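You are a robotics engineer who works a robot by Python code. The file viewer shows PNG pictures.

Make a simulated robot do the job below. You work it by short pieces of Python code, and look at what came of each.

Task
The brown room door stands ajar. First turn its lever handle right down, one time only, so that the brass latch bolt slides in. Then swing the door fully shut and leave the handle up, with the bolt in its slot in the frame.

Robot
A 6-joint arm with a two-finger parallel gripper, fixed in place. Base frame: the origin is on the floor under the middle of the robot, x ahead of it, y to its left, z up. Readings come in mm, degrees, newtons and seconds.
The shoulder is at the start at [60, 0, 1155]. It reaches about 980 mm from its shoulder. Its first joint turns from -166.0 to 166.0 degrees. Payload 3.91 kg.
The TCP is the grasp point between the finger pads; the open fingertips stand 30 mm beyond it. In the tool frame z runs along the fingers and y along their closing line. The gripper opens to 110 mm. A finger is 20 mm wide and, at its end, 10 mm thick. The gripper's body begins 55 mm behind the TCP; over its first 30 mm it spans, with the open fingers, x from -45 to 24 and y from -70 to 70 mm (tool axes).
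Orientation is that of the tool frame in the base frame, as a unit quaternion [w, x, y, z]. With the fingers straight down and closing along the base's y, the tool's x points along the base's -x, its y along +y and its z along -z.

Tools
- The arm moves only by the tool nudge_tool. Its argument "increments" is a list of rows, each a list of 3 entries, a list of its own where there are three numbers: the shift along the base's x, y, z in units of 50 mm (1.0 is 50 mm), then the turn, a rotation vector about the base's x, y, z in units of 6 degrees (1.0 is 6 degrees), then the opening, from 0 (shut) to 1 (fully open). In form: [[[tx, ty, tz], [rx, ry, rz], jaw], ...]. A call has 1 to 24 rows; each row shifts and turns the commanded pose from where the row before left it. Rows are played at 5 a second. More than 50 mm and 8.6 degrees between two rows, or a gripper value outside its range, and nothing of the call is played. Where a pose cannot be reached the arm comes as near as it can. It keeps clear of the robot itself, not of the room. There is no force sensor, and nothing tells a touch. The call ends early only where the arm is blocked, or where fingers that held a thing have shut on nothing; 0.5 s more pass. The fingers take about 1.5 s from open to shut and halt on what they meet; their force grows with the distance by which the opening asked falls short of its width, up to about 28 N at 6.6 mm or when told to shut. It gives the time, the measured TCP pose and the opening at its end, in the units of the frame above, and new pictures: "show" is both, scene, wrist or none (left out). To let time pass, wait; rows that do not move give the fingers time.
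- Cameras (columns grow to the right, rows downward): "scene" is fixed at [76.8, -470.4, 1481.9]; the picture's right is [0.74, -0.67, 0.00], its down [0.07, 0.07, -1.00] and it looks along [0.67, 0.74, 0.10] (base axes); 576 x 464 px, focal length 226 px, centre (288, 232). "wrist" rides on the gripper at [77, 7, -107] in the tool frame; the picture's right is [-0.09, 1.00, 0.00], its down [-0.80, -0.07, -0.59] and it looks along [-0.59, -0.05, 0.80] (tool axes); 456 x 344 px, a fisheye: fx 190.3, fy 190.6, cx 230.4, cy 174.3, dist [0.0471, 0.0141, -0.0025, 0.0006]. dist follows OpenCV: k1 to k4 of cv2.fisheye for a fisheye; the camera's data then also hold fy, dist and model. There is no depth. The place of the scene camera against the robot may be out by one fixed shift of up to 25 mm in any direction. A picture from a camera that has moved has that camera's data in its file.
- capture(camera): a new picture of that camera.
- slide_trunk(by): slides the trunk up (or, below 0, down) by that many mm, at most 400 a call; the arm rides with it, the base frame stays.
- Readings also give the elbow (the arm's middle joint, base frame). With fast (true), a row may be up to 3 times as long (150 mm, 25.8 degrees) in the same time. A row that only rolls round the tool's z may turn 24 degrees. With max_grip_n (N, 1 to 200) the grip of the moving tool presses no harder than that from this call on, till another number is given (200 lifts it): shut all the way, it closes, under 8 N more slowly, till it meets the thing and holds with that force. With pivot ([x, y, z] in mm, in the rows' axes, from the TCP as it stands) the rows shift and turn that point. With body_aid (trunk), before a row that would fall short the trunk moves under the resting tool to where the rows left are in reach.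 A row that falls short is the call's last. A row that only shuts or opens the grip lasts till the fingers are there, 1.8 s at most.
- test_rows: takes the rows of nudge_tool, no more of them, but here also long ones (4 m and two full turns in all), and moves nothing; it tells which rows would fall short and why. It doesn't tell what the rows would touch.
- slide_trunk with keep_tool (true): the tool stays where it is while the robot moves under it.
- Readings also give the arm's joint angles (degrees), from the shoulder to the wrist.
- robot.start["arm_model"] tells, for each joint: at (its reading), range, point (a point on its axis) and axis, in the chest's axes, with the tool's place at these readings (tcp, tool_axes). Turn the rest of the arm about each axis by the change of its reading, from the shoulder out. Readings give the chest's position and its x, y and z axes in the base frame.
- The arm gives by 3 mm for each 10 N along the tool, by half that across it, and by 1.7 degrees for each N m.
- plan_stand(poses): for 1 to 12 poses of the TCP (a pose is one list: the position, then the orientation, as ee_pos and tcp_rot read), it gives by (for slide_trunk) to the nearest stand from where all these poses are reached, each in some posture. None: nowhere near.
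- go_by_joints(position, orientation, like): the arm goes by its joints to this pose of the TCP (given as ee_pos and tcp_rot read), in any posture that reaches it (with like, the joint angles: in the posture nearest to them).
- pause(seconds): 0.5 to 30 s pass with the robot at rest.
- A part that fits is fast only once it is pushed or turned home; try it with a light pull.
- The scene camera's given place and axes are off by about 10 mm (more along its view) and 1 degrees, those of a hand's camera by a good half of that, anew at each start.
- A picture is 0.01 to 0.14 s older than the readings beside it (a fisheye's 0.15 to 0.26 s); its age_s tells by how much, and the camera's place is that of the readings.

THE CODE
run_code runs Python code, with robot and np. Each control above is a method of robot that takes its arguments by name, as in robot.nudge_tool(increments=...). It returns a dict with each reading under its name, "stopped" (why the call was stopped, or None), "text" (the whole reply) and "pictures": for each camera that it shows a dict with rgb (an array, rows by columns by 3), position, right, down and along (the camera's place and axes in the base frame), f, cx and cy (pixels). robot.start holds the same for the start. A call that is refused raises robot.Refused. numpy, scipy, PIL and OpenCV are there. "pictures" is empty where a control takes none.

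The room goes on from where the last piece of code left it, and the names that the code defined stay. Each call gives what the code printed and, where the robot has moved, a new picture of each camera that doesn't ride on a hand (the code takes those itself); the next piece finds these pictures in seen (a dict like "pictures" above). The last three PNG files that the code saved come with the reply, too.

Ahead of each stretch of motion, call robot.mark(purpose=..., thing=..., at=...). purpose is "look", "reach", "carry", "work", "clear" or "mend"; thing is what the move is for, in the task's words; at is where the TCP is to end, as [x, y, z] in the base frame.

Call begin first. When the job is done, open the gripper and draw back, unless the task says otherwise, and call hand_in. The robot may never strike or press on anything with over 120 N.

Request:
begin()

```text
The code runs in /workdir/runs/start0.
clock: 0.0
ee_pos: [339.5, 413.4, 1206.8]
tcp_rot: [0.0, 0.0, 1.0, 0.0]
gripper_width: 109.9
joint angles: [-55.9, 15.8, 0.0, 98.4, 0.0, 65.8, 55.9]
elbow: [140.2, 118.8, 1527.5]
trunk travel left (down, up): [-580.0, 30.0]
chest position: [-0.2, -0.6, 1154.4]
chest axes: [[1.0, 0.0003, 0.0], [-0.0003, 1.0, -0.0001], [0.0, 0.0001, 1.0]]
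at 0 s; pictures: scene
```

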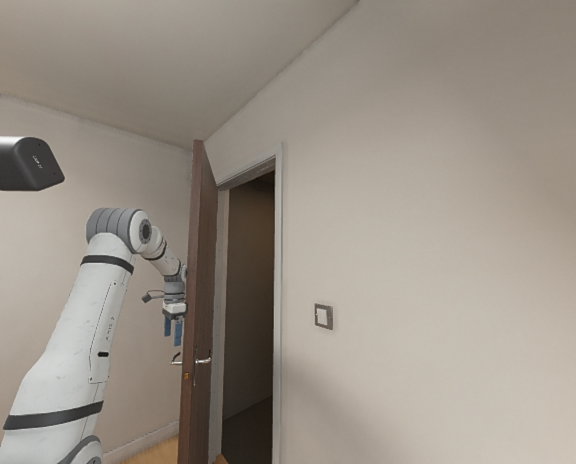

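```python
import pprint, os
from PIL import Image
s=robot.start
for k,v in s.items():
    if k!='pictures': print(k, v)
for k,v in s['pictures'].items():
    print(k,{a:b for a,b in v.items() if a!='rgb'})
w=robot.capture(camera='wrist')
print(w['text'])
p=w['pictures']['wrist']; print({a:b for a,b in p.items() if a!='rgb'})
W0=p
S0=s['pictures']['scene']
Image.fromarray(p['rgb']).resize((1368,1032),Image.LANCZOS).save('w0.png')
Image.fromarray(S0['rgb']).crop((130,250,290,410)).resize((1120,1120),Image.LANCZOS).save('s0.png')
print([m for m in dir(robot) if not m.startswith('_')])
```

```text
stopped None
text clock: 0.0
ee_pos: [339.5, 413.4, 1206.8]
tcp_rot: [0.0, 0.0, 1.0, 0.0]
gripper_width: 109.9
joint angles: [-55.9, 15.8, 0.0, 98.4, 0.0, 65.8, 55.9]
elbow: [140.2, 118.8, 1527.5]
trunk travel left (down, up): [-580.0, 30.0]
chest position: [-0.2, -0.6, 1154.4]
chest axes: [[1.0, 0.0003, 0.0], [-0.0003, 1.0, -0.0001], [0.0, 0.0001, 1.0]]
clock 0.0
ee_pos [339.5, 413.4, 1206.8]
tcp_rot [0.0, 0.0, 1.0, 0.0]
gripper_width 109.9
joint angles [-55.9, 15.8, 0.0, 98.4, 0.0, 65.8, 55.9]
elbow [140.2, 118.8, 1527.5]
trunk travel left (down, up) [-580.0, 30.0]
chest position [-0.2, -0.6, 1154.4]
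chest axes [[1.0, 0.0003, 0.0], [-0.0003, 1.0, -0.0001], [0.0, 0.0001, 1.0]]
arm_model {'at': [-55.88, 15.78, 0.0, 98.44, 0.0, 65.78, 55.86], 'range': [[-164.0, 164.0], [-84.0, 118.0], [0.0, 0.0], [2.0, 147.0], [-164.0, 164.0], [-115.0, 115.0], [-172.0, 172.0]], 'point': [[60.0, -0.1, -159.8], [59.9, -0.1, 0.2], [78.2, 26.9, 115.6], [141.3, 120.1, 374.8], [210.6, 222.3, 360.7], [339.3, 412.2, 257.5], [339.3, 412.2, 187.5]], 'axis': [[0.0, 0.0001, -1.0], [-0.8279, 0.5609, 0.0], [0.0, 0.0, 0.0], [-0.8279, 0.5609, 0.0], [0.5116, 0.755, -0.4102], [-0.8279, 0.5609, -0.0001], [0.0001, 0.0, -1.0]], 'slides': [False, False, False, False, False, False, False], 'tcp': [339.3, 412.2, 52.5], 'tool_axes': [[-1.0, -0.0004, -0.0001], [-0.0004, 1.0, 0.0], [0.0001, 0.0, -1.0]]}
scene {'position': array([  76.8, -470.4, 1481.9]), 'right': array([ 0.7417, -0.6707,  0.    ]), 'down': array([ 0.065 ,  0.0719, -0.9953]), 'along': array([0.6675, 0.7382, 0.0969]), 'f': 225.9, 'cx': 288.0, 'cy': 232.0, 'age_s': 0.105}
wrist {'position': array([ 261.7,  419.3, 1311.9]), 'right': array([ 8.780e-02,  9.962e-01, -4.000e-04]), 'down': array([ 0.8008, -0.0703,  0.5947]), 'along': array([ 0.5923, -0.0525, -0.804 ]), 'f': 190.3, 'cx': 230.4, 'cy': 174.3, 'fy': 190.6, 'dist': array([ 0.0471,  0.0141, -0.0025,  0.0006]), 'model': 'fisheye', 'age_s': 0.205}
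taken
{'position': array([ 261.7,  419.3, 1311.9]), 'right': array([ 8.780e-02,  9.962e-01, -4.000e-04]), 'down': array([ 0.8008, -0.0703,  0.5947]), 'along': array([ 0.5923, -0.0525, -0.804 ]), 'f': 190.3, 'cx': 230.4, 'cy': 174.3, 'fy': 190.6, 'dist': array([ 0.0471,  0.0141, -0.0025,  0.0006]), 'model': 'fisheye', 'age_s': 0.205}
['Refused', 'start']
at 0 s; pictures: w0.png, s0.png
```

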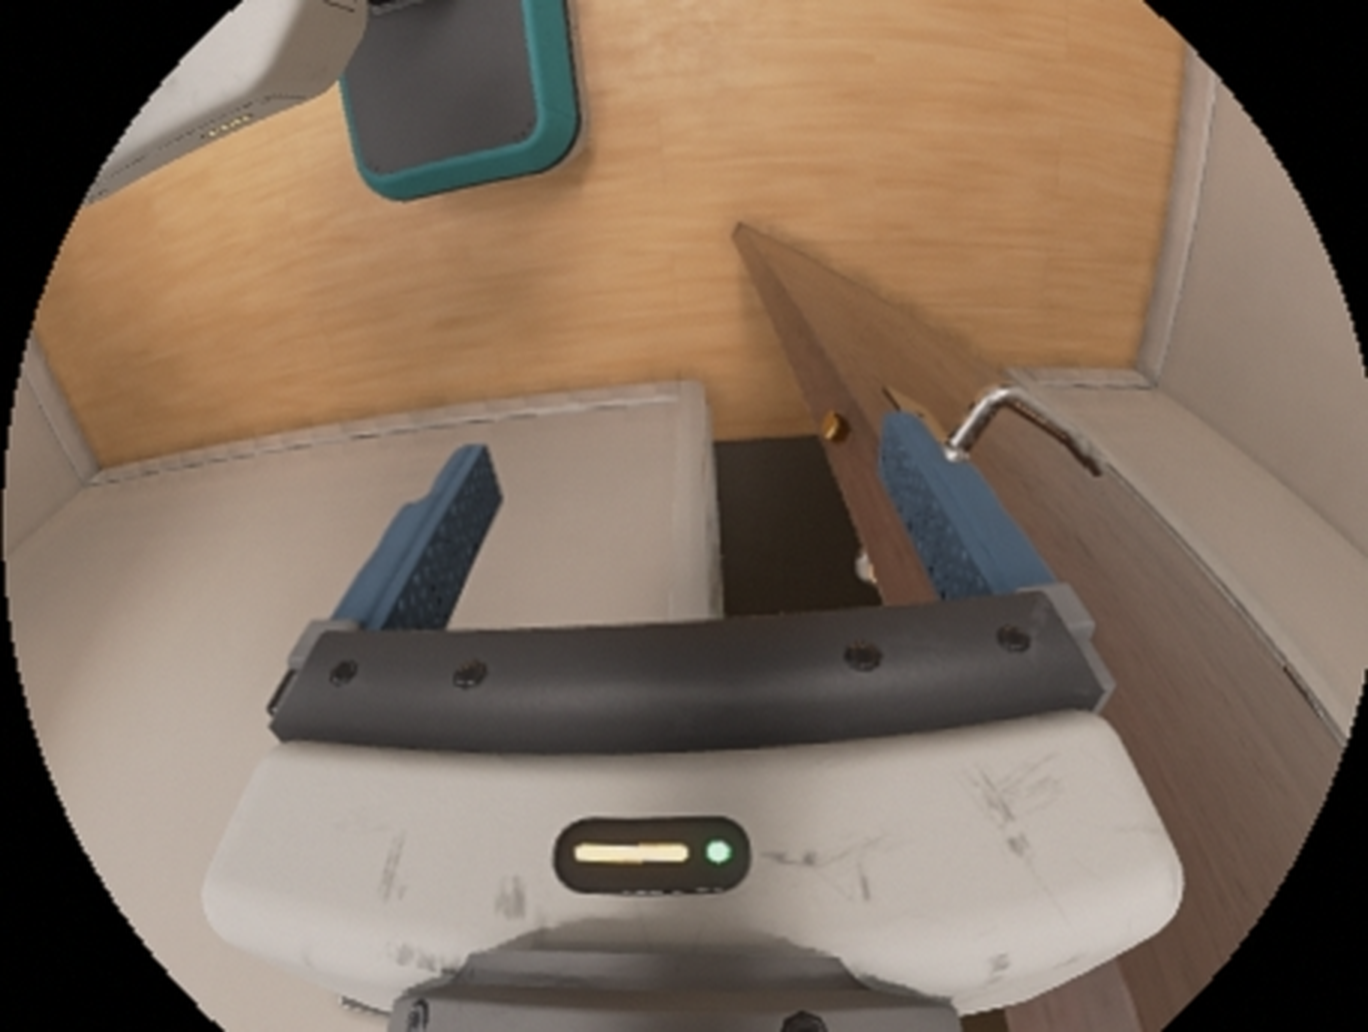

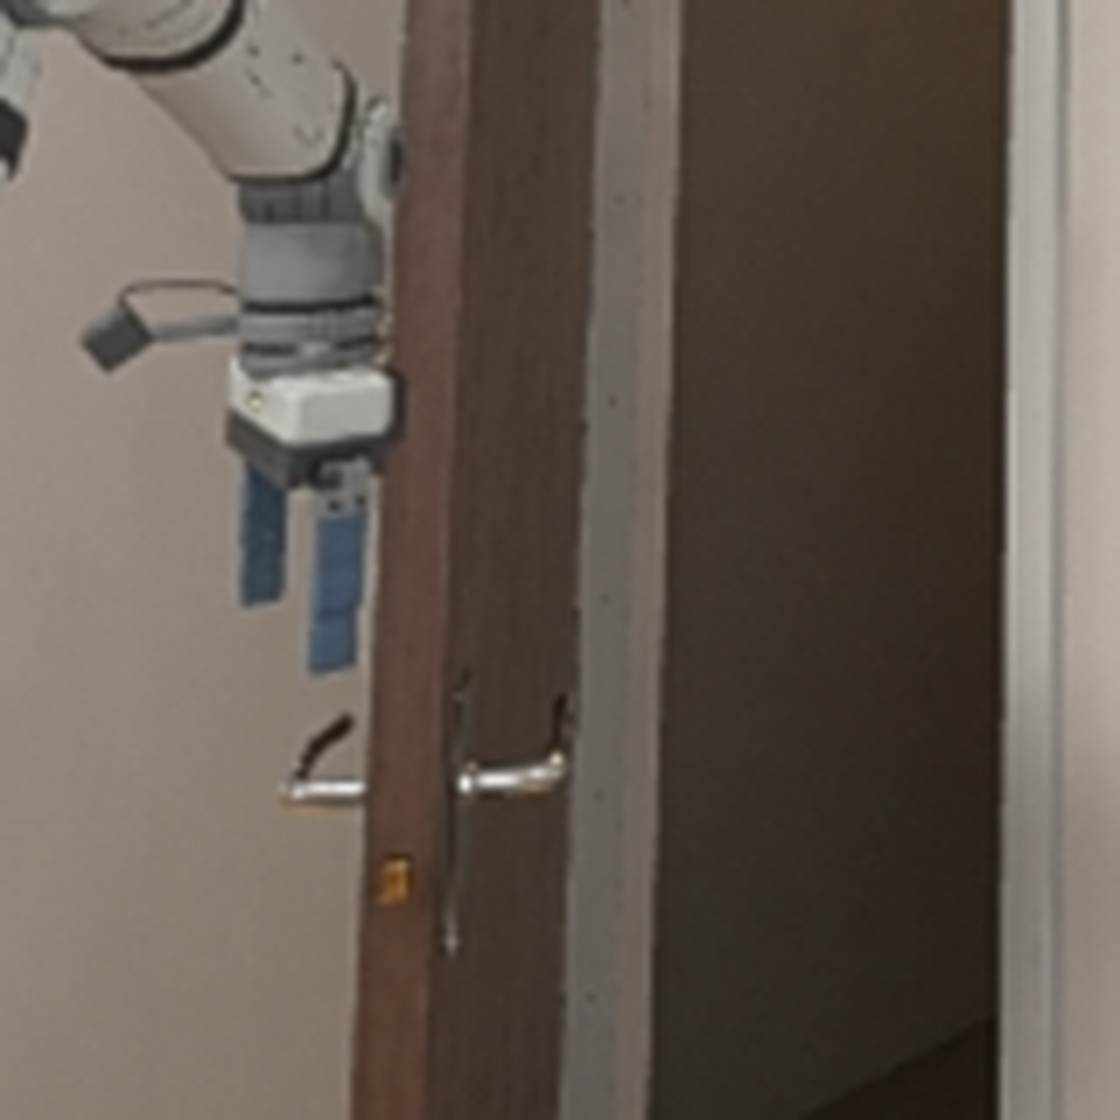

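```python
import cv2
from scipy.spatial.transform import Rotation as R
np.set_printoptions(precision=2,suppress=True)
def ray(p,u,v):
    if p.get('model')=='fisheye':
        K=np.array([[p['f'],0,p['cx']],[0,p['fy'],p['cy']],[0,0,1.]])
        xd=(u-p['cx'])/p['f']; yd=(v-p['cy'])/p['fy']; td=np.hypot(xd,yd)
        t=td;k=p['dist']
        for i in range(30):
            t=t-(t*(1+k[0]*t**2+k[1]*t**4+k[2]*t**6+k[3]*t**8)-td)/(1+3*k[0]*t**2+5*k[1]*t**4+7*k[2]*t**6+9*k[3]*t**8)
        c=np.array([np.sin(t)*xd/td,np.sin(t)*yd/td,np.cos(t)])
    else:
        c=np.array([(u-p['cx'])/p['f'],(v-p['cy'])/p['f'],1])
    d=c[0]*p['right']+c[1]*p['down']+c[2]*p['along']
    return np.array(p['position'],float),d/np.linalg.norm(d)
def proj(p,X):
    d=np.array(X,float)-p['position']; c=np.array([d@p['right'],d@p['down'],d@p['along']])
    if p.get('model')=='fisheye':
        r=np.hypot(c[0],c[1]);t=np.arctan2(r,c[2]);k=p['dist']
        td=t*(1+k[0]*t**2+k[1]*t**4+k[2]*t**6+k[3]*t**8)
        return np.array([p['cx']+p['f']*td*c[0]/r,p['cy']+p['fy']*td*c[1]/r])
    return np.array([p['cx']+p['f']*c[0]/c[2],p['cy']+p['f']*c[1]/c[2]])
def onz(p,u,v,z=0):
    o,d=ray(p,u,v); return o+d*(z-o[2])/d[2]
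def tri(*obs):
    A=np.zeros((3,3));b=np.zeros(3);rs=[]
    for p,u,v in obs:
        o,d=ray(p,u,v);M=np.eye(3)-np.outer(d,d);A+=M;b+=M@o;rs.append((o,M))
    X=np.linalg.solve(A,b)
    return X,[round(float(np.linalg.norm(M@(X-o))),1) for o,M in rs]
def crop(p,box,name,sc=8,grid=10,gamma=1):
    from PIL import ImageDraw
    a=p['rgb']
    if gamma!=1: a=(255*(a/255.)**gamma).astype(np.uint8)
    im=Image.fromarray(a).crop(box).resize(((box[2]-box[0])*sc,(box[3]-box[1])*sc),Image.BICUBIC)
    dr=ImageDraw.Draw(im)
    for u in range((box[0]//grid+1)*grid,box[2],grid):
        x=(u-box[0]+.5)*sc; dr.line([x,0,x,8],fill=(255,255,0)); dr.text((x+2,8),str(u),fill=(255,255,0))
    for v in range((box[1]//grid+1)*grid,box[3],grid):
        y=(v-box[1]+.5)*sc; dr.line([0,y,8,y],fill=(255,255,0)); dr.text((10,y-4),str(v),fill=(255,255,0))
    im.save(name); return im
w3=lambda x,y:((x+.5)/3-.5,(y+.5)/3-.5)
s7=lambda x,y:(130+(x+.5)/7-.5,250+(y+.5)/7-.5)
for n,q in dict(doorfoot=(741,222),doorfoot2=(731,237),wallL=(97,472),wallM=(400,407),wallR=(700,380),wall2=(1010,368),wall3=(1140,370),thr=(716,441),thr2=(815,436),dfar=(985,360),dmid=(860,283)).items():
    print(n,onz(W0,*w3(*q)))
print('latch',tri((W0,*w3(833,427)),(S0,*s7(395,880))))
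print('elbow',tri((W0,*w3(1000,396)),(S0,*s7(290,790))))
print('tip',tri((W0,*w3(1098,472)),(S0,*s7(350,718))))
crop(W0,(260,100,400,200),'a.png',9)
crop(S0,(160,120,300,240),'b.png',8)
crop(S0,(150,330,300,464),'c.png',7)
```

```text
doorfoot [422.04 511.62   0.  ]
doorfoot2 [454.17 487.59   0.  ]
wallL [  787.66 -1891.2      0.  ]
wallM [ 771.16 -413.93    0.  ]
wallR [794.26 391.02   0.  ]
wall2 [ 796.34 1206.5     0.  ]
wall3 [ 797.55 1652.05    0.  ]
thr [967.31 418.65   0.  ]
thr2 [972.14 678.33   0.  ]
dfar [ 773.64 1128.02    0.  ]
dmid [573.28 780.74   0.  ]
latch (array([ 412.17,  489.15, 1012.3 ]), [5.7, 5.7])
elbow (array([ 382.04,  578.89, 1039.34]), [6.8, 6.8])
tip (array([ 439.33,  665.81, 1037.06]), [5.2, 5.2])
at 0 s; pictures: a.png, b.png, c.png
```

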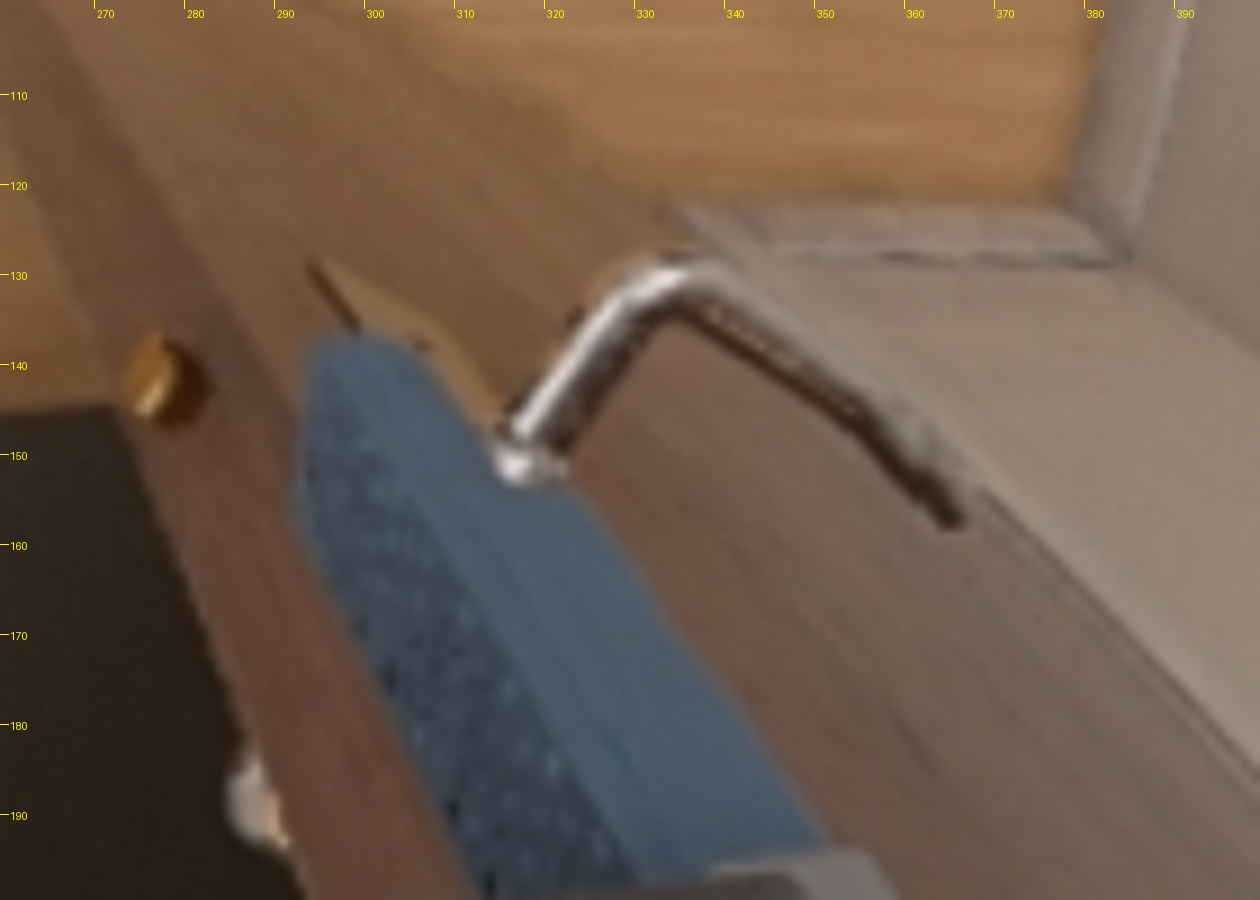

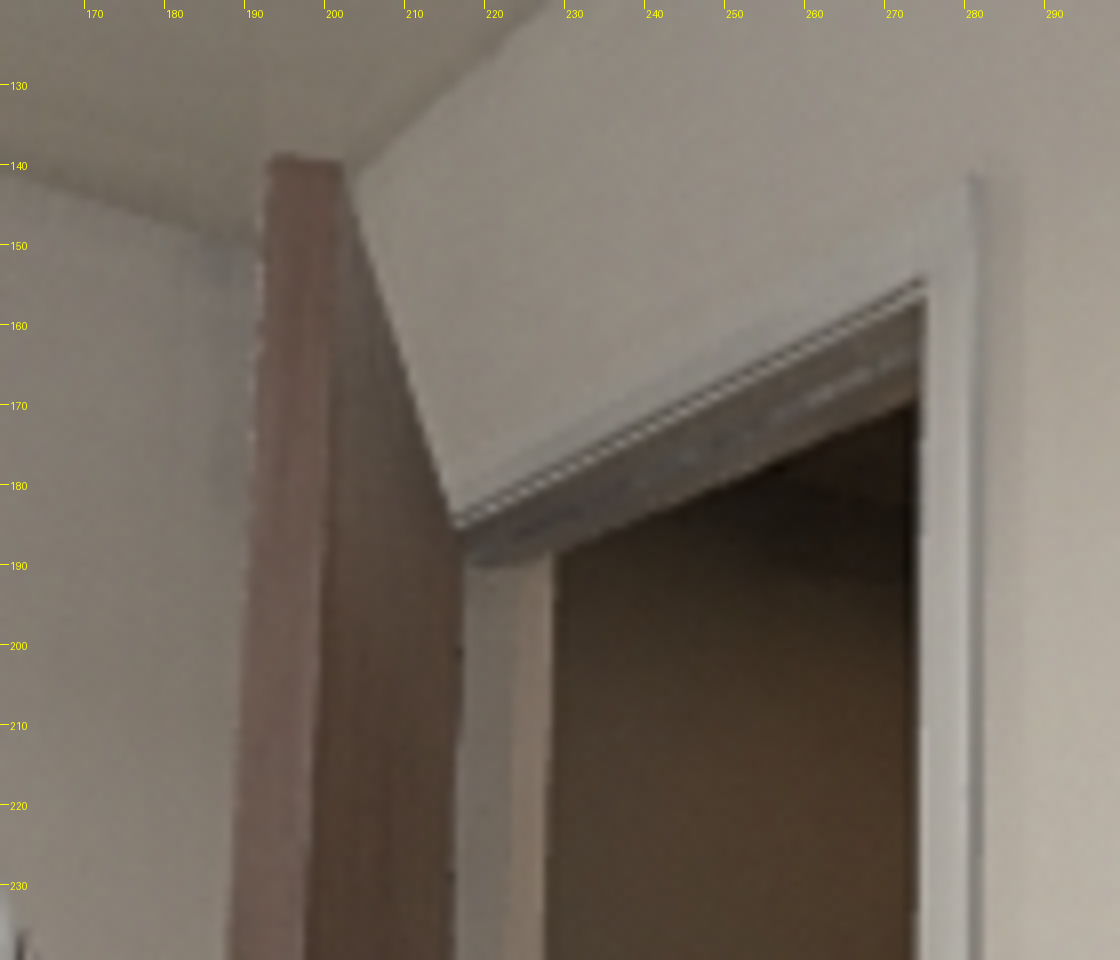

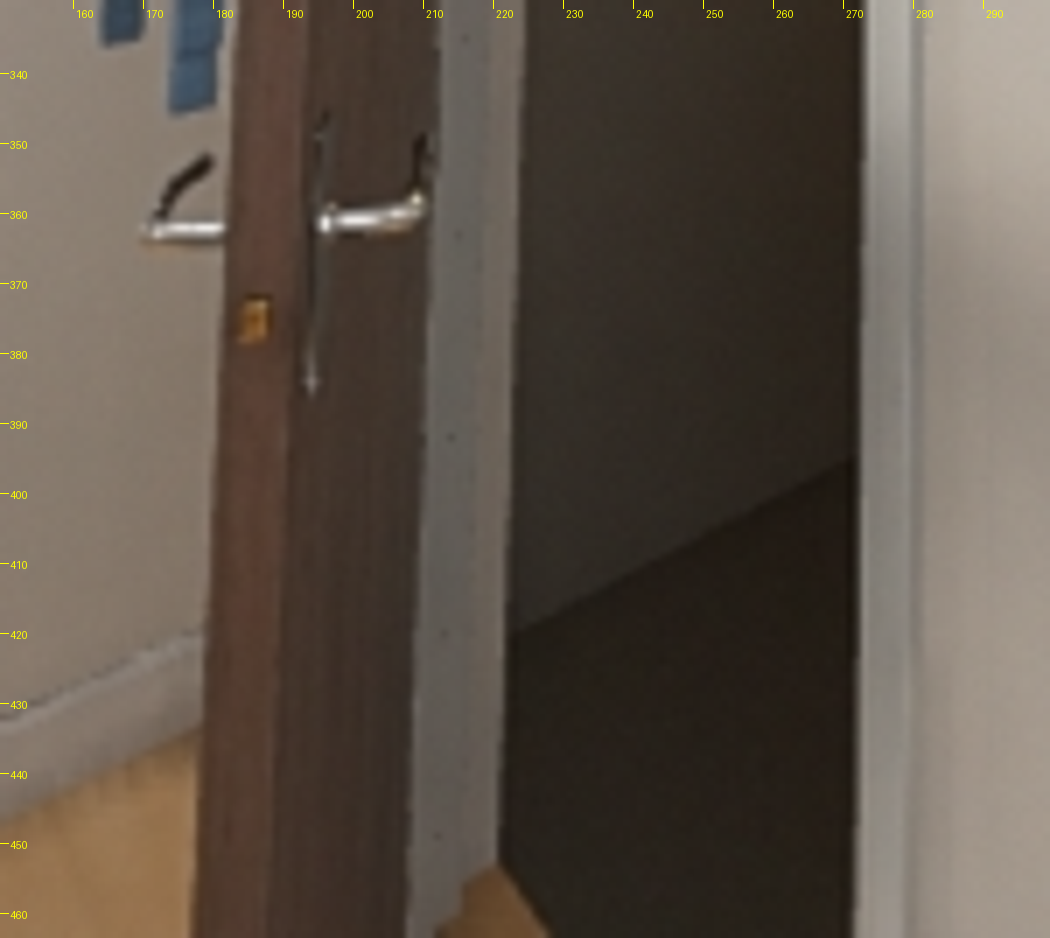

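```python
from scipy.optimize import least_squares
from scipy.spatial.transform import Slerp
am=s['arm_model']
def fk(q,chest=np.array([-0.2,-0.6,1154.4]),full=False):
    Rm=np.eye(3);t=np.zeros(3);pts=[]
    for i in range(7):
        ax=np.array(am['axis'][i],float);pt=np.array(am['point'][i],float)
        pts.append(Rm@pt+t+chest)
        if np.linalg.norm(ax)<.5: continue
        Ri=R.from_rotvec(ax/np.linalg.norm(ax)*np.radians(q[i]-am['at'][i])).as_matrix()
        t=t+Rm@(pt-Ri@pt);Rm=Rm@Ri
    P=Rm@np.array(am['tcp'])+t+chest; Ro=Rm@np.array(am['tool_axes']).T
    return (P,Ro,pts) if full else (P,Ro)
def ik(P,Ro,q0):
    idx=[0,1,3,4,5,6]
    def f(x):
        q=np.zeros(7);q[idx]=x;p,r=fk(q)
        return np.r_[p-P,200*R.from_matrix(r@Ro.T).as_rotvec()]
    r=least_squares(f,np.array(q0)[idx]);q=np.zeros(7);q[idx]=r.x
    return q,np.linalg.norm(r.fun)
def q2R(q): return R.from_quat([q[1],q[2],q[3],q[0]]).as_matrix()
def R2q(M):
    x=R.from_matrix(M).as_quat();return [x[3],x[0],x[1],x[2]]
def Rz(d): return R.from_euler('z',d,degrees=True).as_matrix()
def Rax(a,d): return R.from_rotvec(np.array(a)/np.linalg.norm(a)*np.radians(d)).as_matrix()
RA=np.array([[0,-1,0],[0,0,-1],[1,0,0.]]).T
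RB=np.array([[0,1,0],[0,0,1],[1,0,0.]]).T
P0=np.array(s['ee_pos']);R0=q2R(s['tcp_rot'])
H=np.array([800,1195,0.]);a0=29.5
n0=np.array([-np.cos(np.radians(a0)),np.sin(np.radians(a0)),0]);b0=np.array([np.sin(np.radians(a0)),np.cos(np.radians(a0)),0])
E=np.array([380,579,1038.]);G=E+75*b0
for nm,Rb in (('A',RA),('B',RB)):
  for yaw in (15,):
    Rg=Rz(-a0+yaw)@Rb; pre=G-100*Rg[:,2]
    q=np.array(s['joint angles']);sl=Slerp([0,1],R.from_matrix([R0,Rg]))
    print(nm,yaw,np.degrees(R.from_matrix(Rg@R0.T).magnitude()))
    for t in np.linspace(0,1,11):
        q,e=ik(P0+(pre-P0)*t,sl(t).as_matrix(),q)
        if round(t*10)%2==0: print('  ',q,round(e,1))
    q,e=ik(G,Rg,q);print(' grasp',q,round(e,1))
    for th in (20,45):
        Rt=Rax(n0,th);Gt=E+Rt@(G-E);q,e=ik(Gt,Rt@Rg,q);print(' turn',q,round(e,1))
    for a in (10,20,a0):
        q,e=ik(H+Rz(a)@(Gt-H),Rz(a)@Rt@Rg,q);print(' swing',q,round(e,1),H+Rz(a)@(Gt-H))
    q,e=ik(H+Rz(a0)@(G-H),Rz(a0)@Rg,q);print(' up',q,round(e,1))
```

```text
A 15 112.01257004121574
   [-55.96  16.02   0.    98.12   0.01  65.87  55.96] 0.0
   [-65.91  26.73   0.    89.25 -18.49  72.39  61.05] 0.0
   [-73.62  38.66   0.    79.67 -34.73  80.99  60.93] 0.0
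   [-79.27  51.2    0.    69.54 -50.31  89.37  55.98] 0.0
   [-83.05  63.77   0.    59.07 -66.72  95.59  46.88] 0.0
   [-85.09  75.92   0.    48.38 -84.55  97.91  34.68] 0.0
 grasp [-77.16  73.99   0.    52.67 -89.    91.33  36.67] 0.0
 turn [-77.19  74.59   0.    52.67 -84.4   88.95  17.96] 0.0
 turn [-77.31  74.62   0.    54.07 -77.98  88.1   -4.96] 0.0
 swing [-67.1   66.18   0.    73.81 -93.96  72.87   5.27] 0.0 [511.05 565.42 984.97]
 swing [ -55.1    64.79    0.     77.23 -113.43   59.93   10.93] 0.0 [624.77 524.81 984.97]
 swing [ -44.29   68.96    0.     67.15 -130.46   45.58   13.55] 0.0 [737.78 505.08 984.97]
 up [ -44.68   67.86    0.     66.64 -140.88   51.7    63.26] 0.0
B 15 128.6961344559447
   [-55.96  16.02   0.    98.12   0.01  65.87  55.96] 0.0
   [-63.49  16.02   0.   105.82 -16.48  42.42  90.3 ] 0.0
   [-72.33  22.45   0.   108.35 -57.4   36.35 149.67] 0.0
   [-79.73  35.48   0.   101.78 -81.26  53.38 192.31] 0.0
   [-83.96  52.89   0.    83.83 -84.25  75.66 210.93] 0.0
   [-85.1   75.91   0.    48.4  -84.55  97.91 214.68] 0.0
 grasp [-77.16  73.99   0.    52.68 -89.    91.33 216.68] 0.0
 turn [-77.19  74.59   0.    52.68 -84.4   88.95 197.96] 0.0
 turn [-77.31  74.62   0.    54.08 -77.98  88.1  175.05] 0.0
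 swing [-67.1   66.18   0.    73.82 -93.96  72.87 185.28] 0.0 [511.05 565.42 984.97]
 swing [ -55.1    64.78    0.     77.23 -113.43   59.93  190.94] 0.0 [624.77 524.81 984.97]
 swing [ -44.29   68.96    0.     67.15 -130.46   45.58  193.55] 0.0 [737.78 505.08 984.97]
 up [ -44.68   67.86    0.     66.64 -140.88   51.7   243.26] 0.0
at 0 s; pictures: none, as the robot has not moved
```

```python
cmd={'P':P0.copy(),'R':R0.copy()}
def mkrows(poses,jaws,Pc=None,Rc=None):
    Pc=cmd['P'] if Pc is None else Pc; Rc=cmd['R'] if Rc is None else Rc
    rows=[]
    if np.isscalar(jaws): jaws=[jaws]*len(poses)
    for (P,Rm),j in zip(poses,jaws):
        rows.append([((P-Pc)/50).tolist(),(np.degrees(R.from_matrix(Rm@Rc.T).as_rotvec())/6).tolist(),float(j)])
        Pc,Rc=P,Rm
    return rows
LOG=[]
def go(poses,jaws,show='both',**kw):
    r=robot.nudge_tool(increments=mkrows(poses,jaws),show=show,**kw)
    cmd['P'],cmd['R']=poses[-1][0].copy(),poses[-1][1].copy()
    print(r['text'])
    dP=np.array(r['ee_pos'])-cmd['P'];dR=np.degrees(R.from_matrix(q2R(r['tcp_rot'])@cmd['R'].T).as_rotvec())
    print('stopped',r['stopped'],'cmd',cmd['P'],'err',dP,'tool',cmd['R'].T@dP,'rot err tool',cmd['R'].T@dR)
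    LOG.append((cmd['P'].copy(),cmd['R'].copy(),r));return r
Rg=Rz(-a0+15)@RA; pre=G-95*Rg[:,2]
C=[P0,np.array([270,440,1190.]),np.array([255,660,1060.]),pre]
sl=Slerp([0,1],R.from_matrix([R0,Rg]))
bez=lambda t:(1-t)**3*C[0]+3*t*(1-t)**2*C[1]+3*t*t*(1-t)*C[2]+t**3*C[3]
N=18
path=[(bez(t),sl(t).as_matrix()) for t in np.linspace(0,1,N+1)[1:]]
body=np.array([[x,y,z] for x in(-10,10) for y in(-68,68) for z in(30,0,-50)]+[[x,y,z] for x in(-45,30) for y in(-75,0,75) for z in(-55,-110)]+[[x,y,z] for x in(-60,60) for y in(-60,60) for z in(-160,-250)]+[[105,y,z] for y in(-20,30) for z in(-90,-135)],float)
def clear(P,Rm):
    X=P+body@Rm.T; u=(X-H)@-b0; v=(X-H)@n0
    dd=np.hypot(np.maximum(u-805,0),np.maximum(np.maximum(v,-40-v),0)).min()
    t=np.clip((X-E)@b0,0,120);dh=np.linalg.norm(X-E-np.outer(t,b0),axis=1).min()
    return round(dd),round(dh)
camT=R0.T@(W0['position']-P0);camR=R0.T@np.array([W0['right'],W0['down'],W0['along']]).T
print(camT,camR)
def camat(P,Rm):
    c={k:v for k,v in W0.items() if k!='rgb'};M=Rm@camR
    c.update(position=P+Rm@camT,right=M[:,0],down=M[:,1],along=M[:,2]);return c
print(clear(P0,R0))
for i,(P,Rm) in enumerate(path):
    c=camat(P,Rm);print(i,P,clear(P,Rm),proj(c,E),proj(c,E+110*b0),proj(c,[412,489,1012]),proj(c,[800,1195,1000]))
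jw=np.linspace(1,.6,N)
print(robot.test_rows(increments=mkrows(path,jw))['text'])
```

```text
[  77.8    5.9 -105.1] [[-0.09 -0.8  -0.59]
 [ 1.   -0.07 -0.05]
 [ 0.   -0.59  0.8 ]]
(20, 172)
0 [ 328.43  419.55 1202.99] (28, 166) [336.95 135.56] [372.09 164.09] [279.57 141.94] [424.98 234.17]
1 [ 318.39  428.87 1197.31] (56, 158) [337.64 145.05] [371.06 176.03] [279.32 145.02] [418.91 247.11]
2 [ 309.43  440.94 1189.99] (70, 149) [335.31 154.  ] [367.23 187.4 ] [276.74 147.33] [410.86 259.07]
3 [ 301.57  455.34 1181.26] (74, 138) [330.11 161.84] [360.72 197.65] [272.08 148.4 ] [401.04 269.68]
4 [ 294.85  471.65 1171.34] (85, 127) [322.27 168.01] [351.79 206.29] [265.7  147.84] [389.7  278.65]
5 [ 289.29  489.45 1160.46] (84, 117) [312.19 172.03] [340.82 212.86] [258.06 145.32] [377.21 285.75]
6 [ 284.93  508.34 1148.85] (86, 108) [300.39 173.48] [328.3  217.03] [249.66 140.62] [363.93 290.83]
7 [ 281.8   527.89 1136.74] (83, 101) [287.48 172.1 ] [314.78 218.57] [241.07 133.65] [350.25 293.84]
8 [ 279.93  547.68 1124.35] (80, 97) [274.16 167.82] [300.88 217.44] [232.85 124.44] [336.54 294.83]
9 [ 279.35  567.31 1111.91] (83, 96) [261.13 160.73] [287.2  213.74] [225.54 113.15] [323.17 293.9 ]
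10 [ 280.09  586.34 1099.66] (92, 98) [249.05 151.08] [274.29 207.72] [219.6   99.99] [310.43 291.23]
11 [ 282.19  604.37 1087.81] (102, 102) [238.49 139.27] [262.66 199.77] [215.43  85.27] [298.58 287.07]
12 [ 285.67  620.97 1076.59] (111, 103) [229.9  125.82] [252.68 190.39] [213.36  69.31] [287.81 281.69]
13 [ 290.57  635.74 1066.24] (118, 99) [223.62 111.29] [244.65 180.18] [213.67  52.46] [278.26 275.38]
14 [ 296.92  648.25 1056.98] (122, 97) [219.86  96.33] [238.74 169.83] [216.58  35.09] [269.99 268.46]
15 [ 304.74  658.08 1049.03] (125, 96) [218.72  81.66] [235.   160.11] [222.32  17.62] [263.02 261.24]
16 [ 314.08  664.83 1042.63] (125, 94) [220.23  68.14] [233.37 151.94] [231.14   0.52] [257.31 254.02]
17 [ 324.96  668.06 1038.  ] (122, 91) [224.32  56.93] [233.63 146.36] [243.34 -15.57] [252.76 247.11]
every row is in reach
at 0 s; pictures: scene
```

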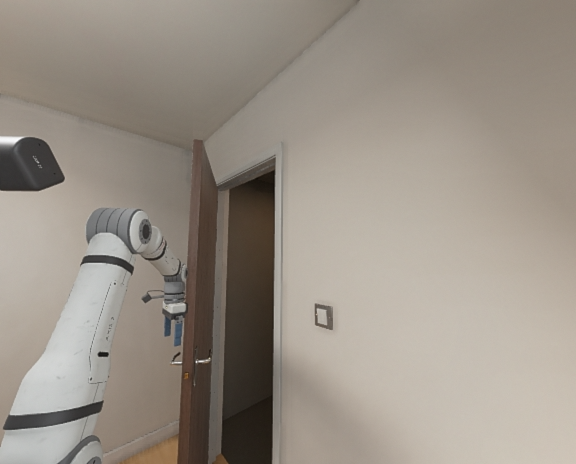

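```python
robot.mark(purpose='reach',thing='lever handle of the brown door',at=G.round().tolist())
r=go(path[:11],jw[:11])
W1=robot.capture(camera='wrist')['pictures']['wrist'];S1=r['pictures']['scene']
print({a:b for a,b in W1.items() if a!='rgb'})
print(q2R(r['tcp_rot']).T@(W1['position']-r['ee_pos']))
crop(W1,(0,0,456,344),'a.png',3,20)
```

```text
clock: 2.7
ee_pos: [277.8, 585.7, 1099.8]
tcp_rot: [0.292, -0.295, 0.827, -0.38]
gripper_width: 83.9
joint angles: [-83.8, 53.4, 0.0, 66.6, -48.9, 93.3, 57.1]
elbow: [95.6, 342.4, 1364.3]
joints allow a turn about the tool's z of: [110.0, -230.0]
trunk travel left (down, up): [-580.0, 30.0]
chest position: [-0.1, -0.6, 1154.4]
chest axes: [[1.0, 0.0003, -0.0002], [-0.0003, 1.0, 0.0], [0.0002, 0.0, 1.0]]
stopped None cmd [ 280.09  586.34 1099.66] err [-2.29 -0.64  0.14] tool [ 1.92  0.14 -1.41] rot err tool [-0.04  0.13 -0.22]
{'position': array([ 150.8,  583.2, 1131.1]), 'right': array([-0.21,  0.6 , -0.78]), 'down': array([0.12, 0.8 , 0.58]), 'along': array([ 0.97,  0.02, -0.24]), 'f': 190.3, 'cx': 230.4, 'cy': 174.3, 'fy': 190.6, 'dist': array([ 0.05,  0.01, -0.  ,  0.  ]), 'model': 'fisheye', 'age_s': 0.212}
[  76.94    7.37 -105.55]
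at 3 s; pictures: scene, a.png
```

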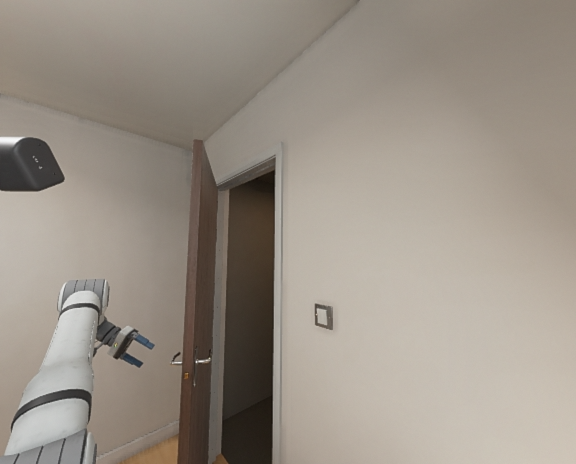

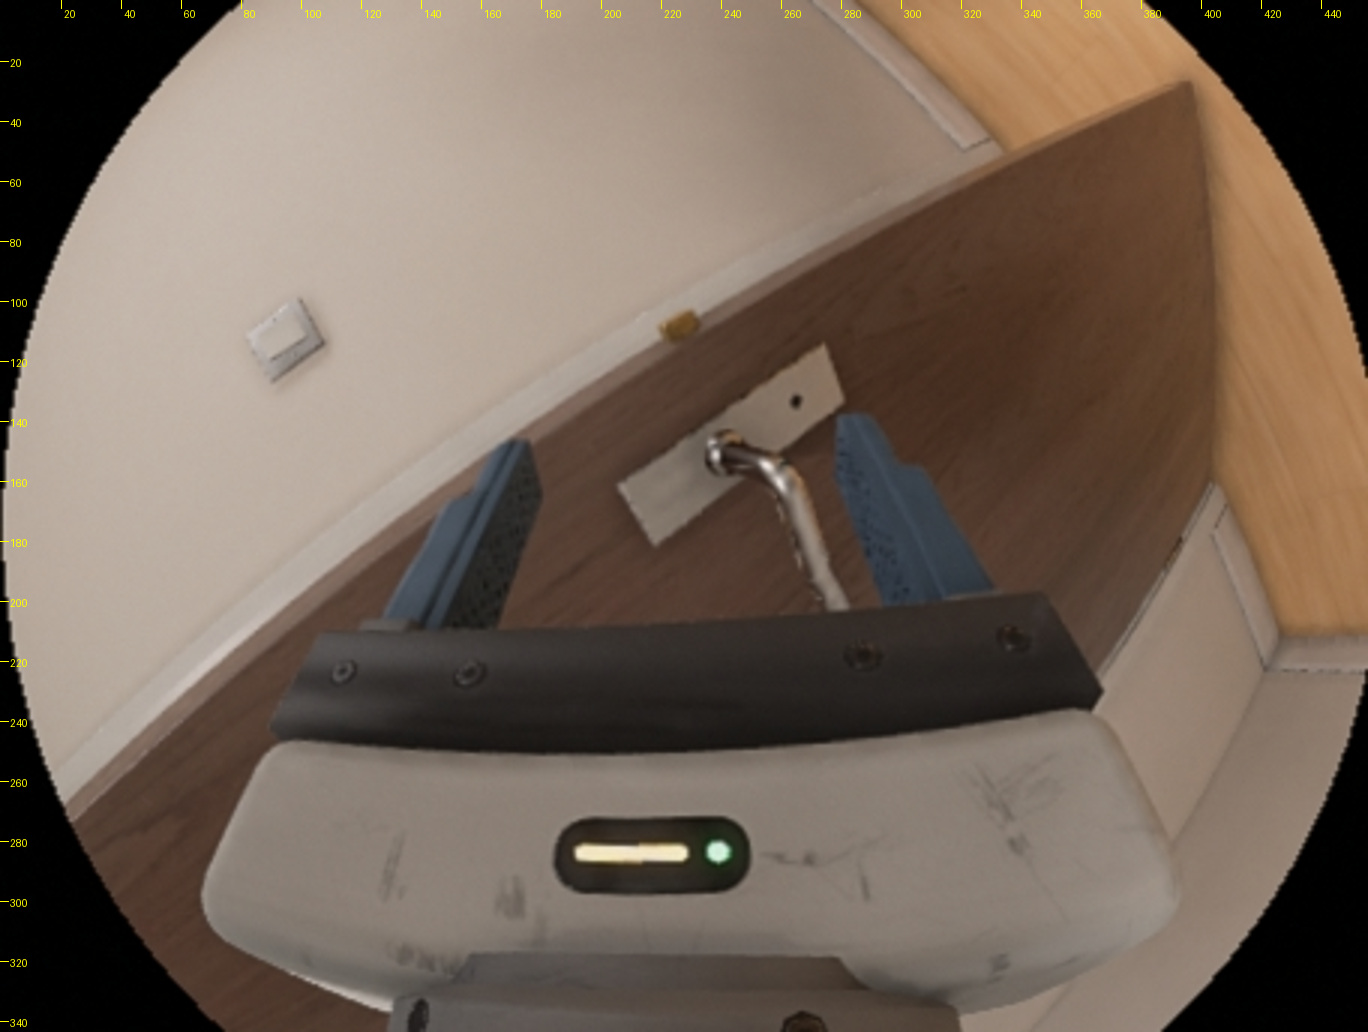

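```python
def avgcap(cam,n=6):
    ps=[robot.capture(camera=cam)['pictures'][cam] for i in range(n)]
    p=dict(ps[0]);p['rgb']=np.mean([q['rgb'] for q in ps],0).round().astype(np.uint8);return p
crop(W1,(190,90,310,210),'a.png',9)
crop(W1,(300,10,456,250),'b.png',5)
crop(W0,(210,55,456,260),'c.png',5)
```

```text
at 3 s; pictures: a.png, b.png, c.png
```

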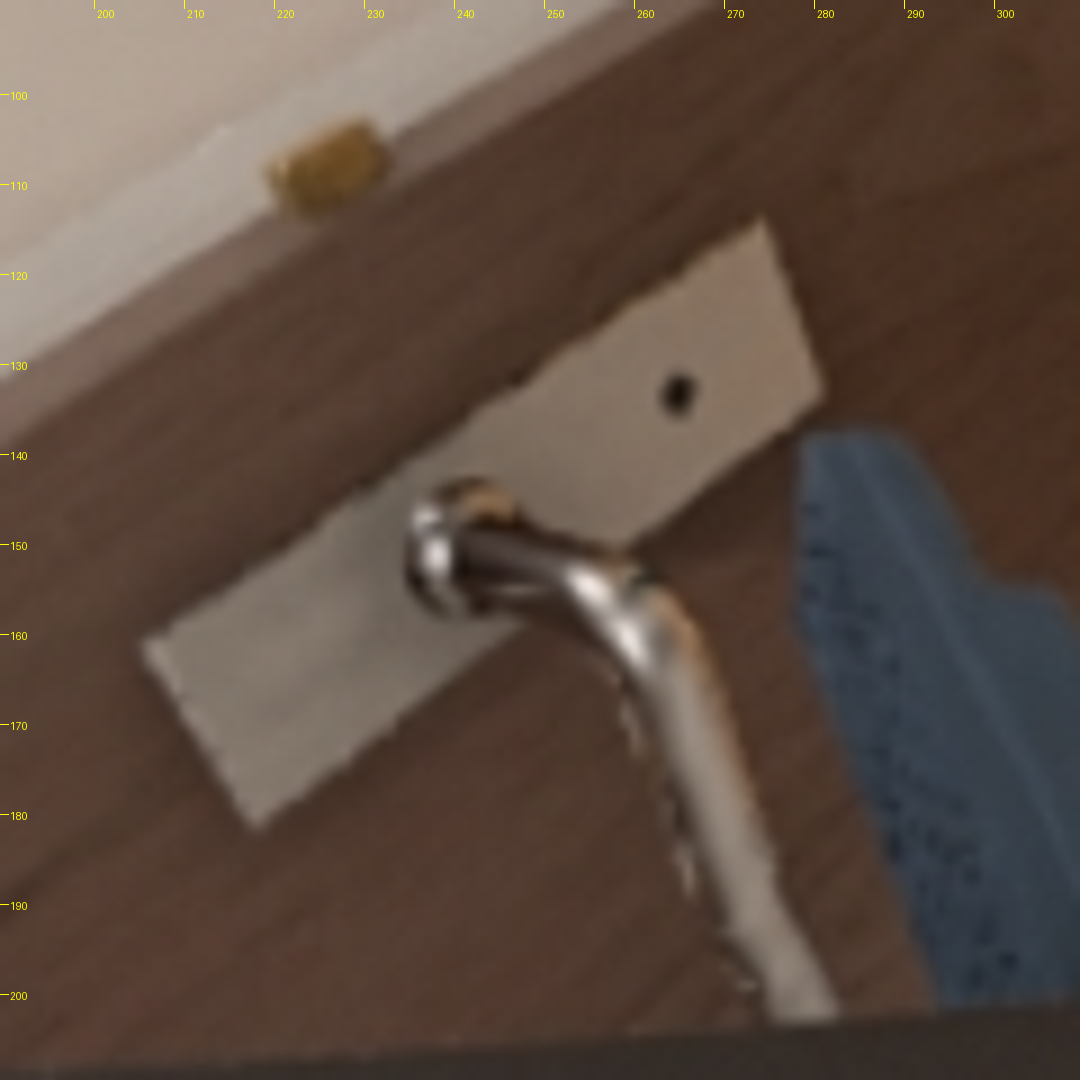

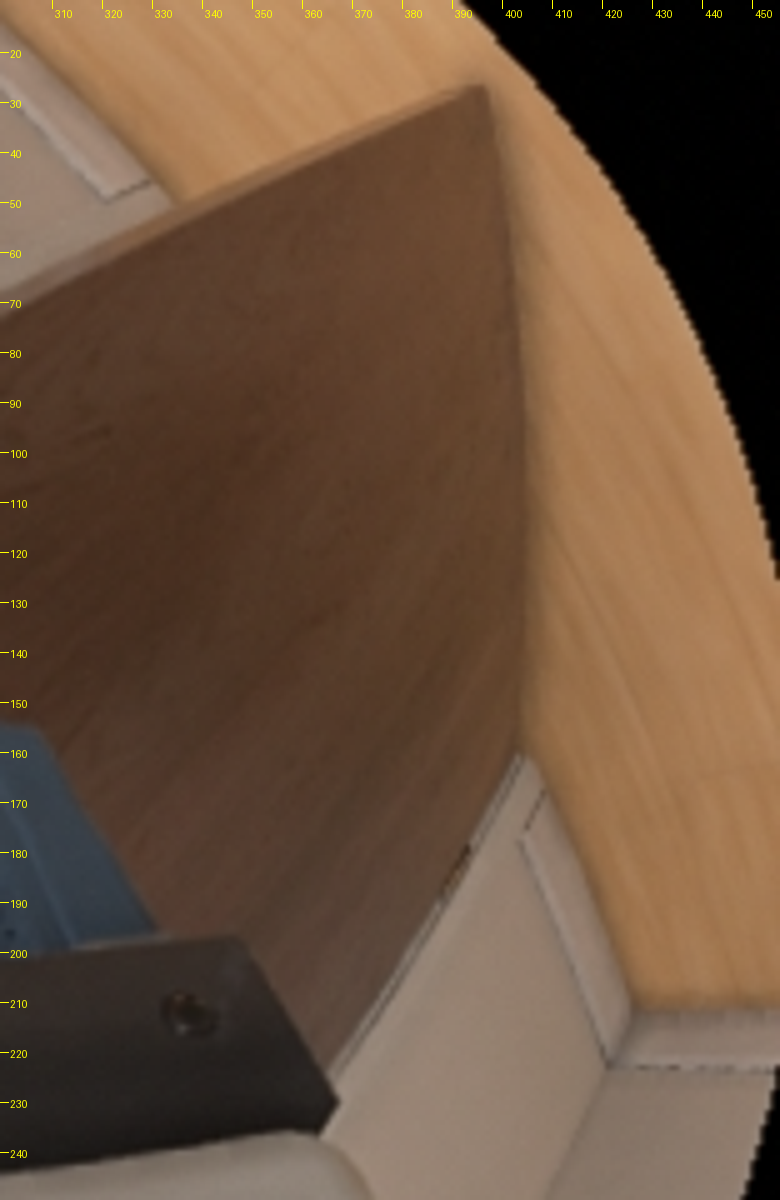

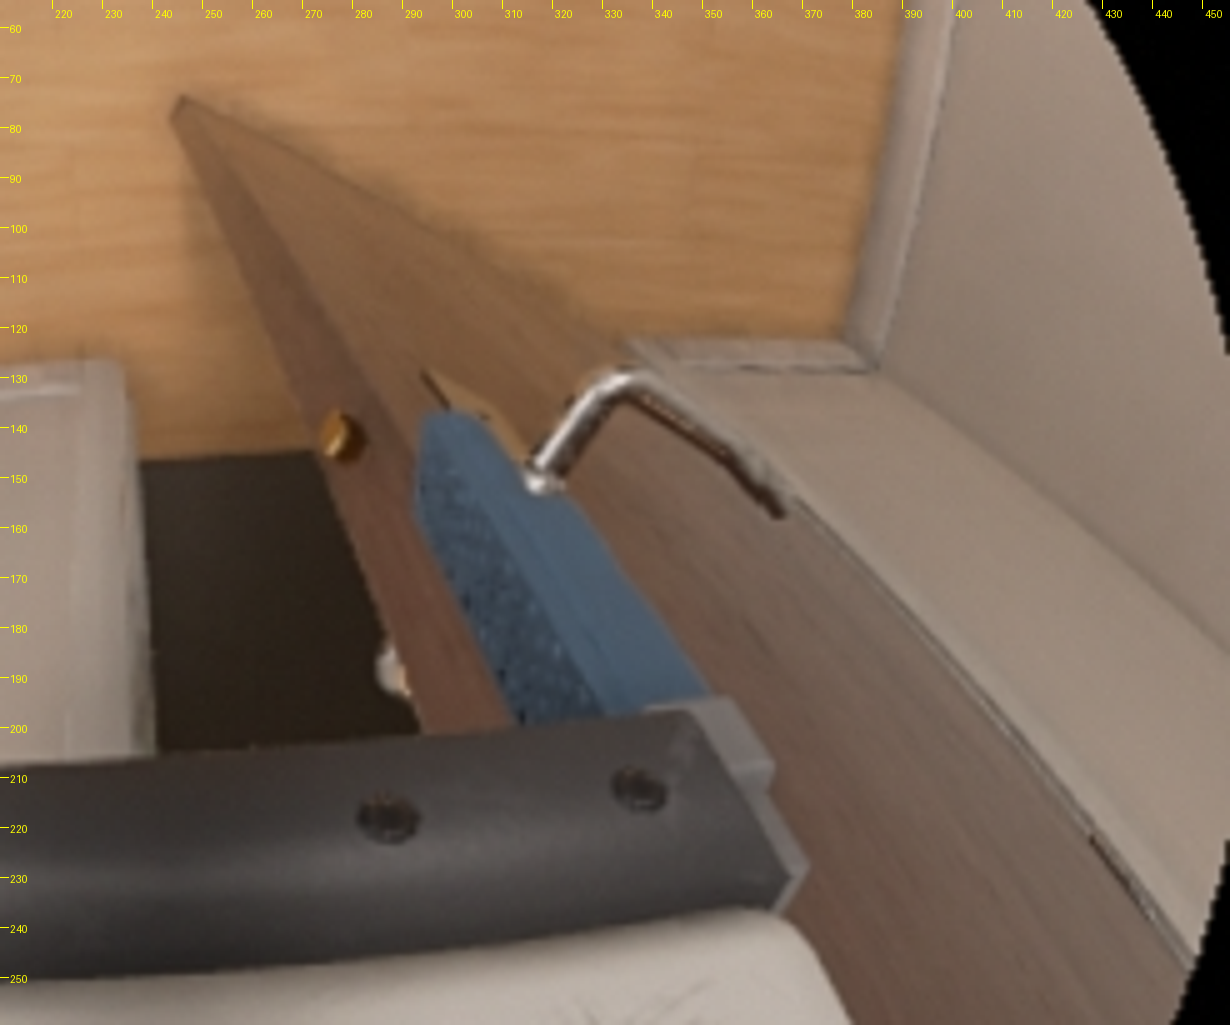

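```python
print('latch',tri((W0,277,141.5),(W1,226,108.3)))
print('plate ll',tri((W0,295.2,128.2),(W1,274.3,113.5)))
print('key',tri((W0,306.2,137.9),(W1,264.9,133.3)))
print('elbow',tri((W0,334,131.5),(W1,261,159.5)))
print('root',tri((W0,318,151),(W1,242,150.8)))
print('foot',tri((W0,246,73.3),(W1,396.5,26.3)))
print('foot hinge',tri((W0,334,122.3),(W1,403.5,160)),onz(W0,334,122.3),onz(W1,403.5,160))
print('corner',tri((W0,378.5,122.5),(W1,426,211.5)),onz(W0,378.5,122.5),onz(W1,426,211.5))
for q in [(396.5,26.3),(401.5,55),(404.5,100),(404.6,130),(403.5,160)]: print(onz(W1,*q,8))
for q in [(318,151),(325,140),(334,131.5),(345,137),(356,145),(366,156)]: print(onz(W0,*q,1032))
for q in [(242,150.8),(252,155),(261,159.5),(265,170),(270,187),(277,202)]: print(onz(W1,*q,1032))
```

```text
latch (array([ 427.14,  496.12, 1000.4 ]), [5.3, 5.3])
plate ll (array([430.09, 549.82, 932.2 ]), [2.5, 2.5])
key (array([439.25, 566.74, 965.46]), [4.2, 4.2])
elbow (array([ 400.09,  596.84, 1019.04]), [2.8, 2.8])
root (array([ 438.67,  569.74, 1020.13]), [2.4, 2.4])
foot (array([416.89, 507.36,  48.07]), [4.6, 4.6])
foot hinge (array([ 772.72, 1154.43,   62.31]), [5.0, 5.0]) [ 795.97 1185.21    0.  ] [ 811.72 1193.53    0.  ]
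corner (array([ 793.49, 1637.19,   -1.  ]), [0.6, 0.6]) [ 793.24 1637.05    0.  ] [ 792.71 1635.47    0.  ]
[430.3  507.78   8.  ]
[497.42 630.92   8.  ]
[617.78 838.52   8.  ]
[707.22 999.29   8.  ]
[ 807.05 1189.22    8.  ]
[ 430.17  561.18 1032.  ]
[ 408.6   571.16 1032.  ]
[ 392.7   585.91 1032.  ]
[ 403.8   610.88 1032.  ]
[ 420.91  639.82 1032.  ]
[ 446.57  672.44 1032.  ]
[ 411.43  572.74 1032.  ]
[ 390.35  586.14 1032.  ]
[ 374.97  597.47 1032.  ]
[ 384.7   612.45 1032.  ]
[ 406.6   639.26 1032.  ]
[ 419.5   667.44 1032.  ]
at 3 s; pictures: none, as the robot has not moved
```

```python
E=np.array([397,594,1022.]);G=E+72*b0;pre=G-90*Rg[:,2]
Pa=cmd['P'].copy();C2=[Pa,Pa+np.array([2,45,-32.]),pre-np.array([35,0,-12.]),pre]
bz=lambda C,t:(1-t)**3*C[0]+3*t*(1-t)**2*C[1]+3*t*t*(1-t)*C[2]+t**3*C[3]
p2=[(bz(C2,(i+1)/7),path[11+i][1]) for i in range(7)]
robot.mark(purpose='reach',thing='lever handle of the brown door',at=G.round().tolist())
r=go(p2,jw[11:])
W2=robot.capture(camera='wrist')['pictures']['wrist'];S2=r['pictures']['scene']
print(q2R(r['tcp_rot']).T@(W2['position']-r['ee_pos']))
crop(W2,(0,0,456,344),'a.png',3,20)
crop(W2,(160,40,300,210),'b.png',7)
```

```text
clock: 4.6
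ee_pos: [342.5, 677.5, 1022.8]
tcp_rot: [-0.432, 0.435, -0.558, 0.559]
gripper_width: 66.0
joint angles: [-83.3, 79.9, 0.0, 42.1, -85.8, 96.4, 32.1]
elbow: [106.2, 397.2, 1185.5]
joints allow a turn about the tool's z of: [140.0, -200.0]
trunk travel left (down, up): [-580.0, 30.0]
chest position: [-0.4, -0.6, 1154.4]
chest axes: [[1.0, 0.0003, 0.0001], [-0.0003, 1.0, 0.0], [-0.0001, 0.0, 1.0]]
stopped None cmd [ 345.32  679.2  1022.  ] err [-2.82 -1.7   0.8 ] tool [ 2.35 -0.8  -2.31] rot err tool [-0.08 -0.14 -0.24]
[  74.89    7.67 -105.91]
at 5 s; pictures: scene, a.png, b.png
```

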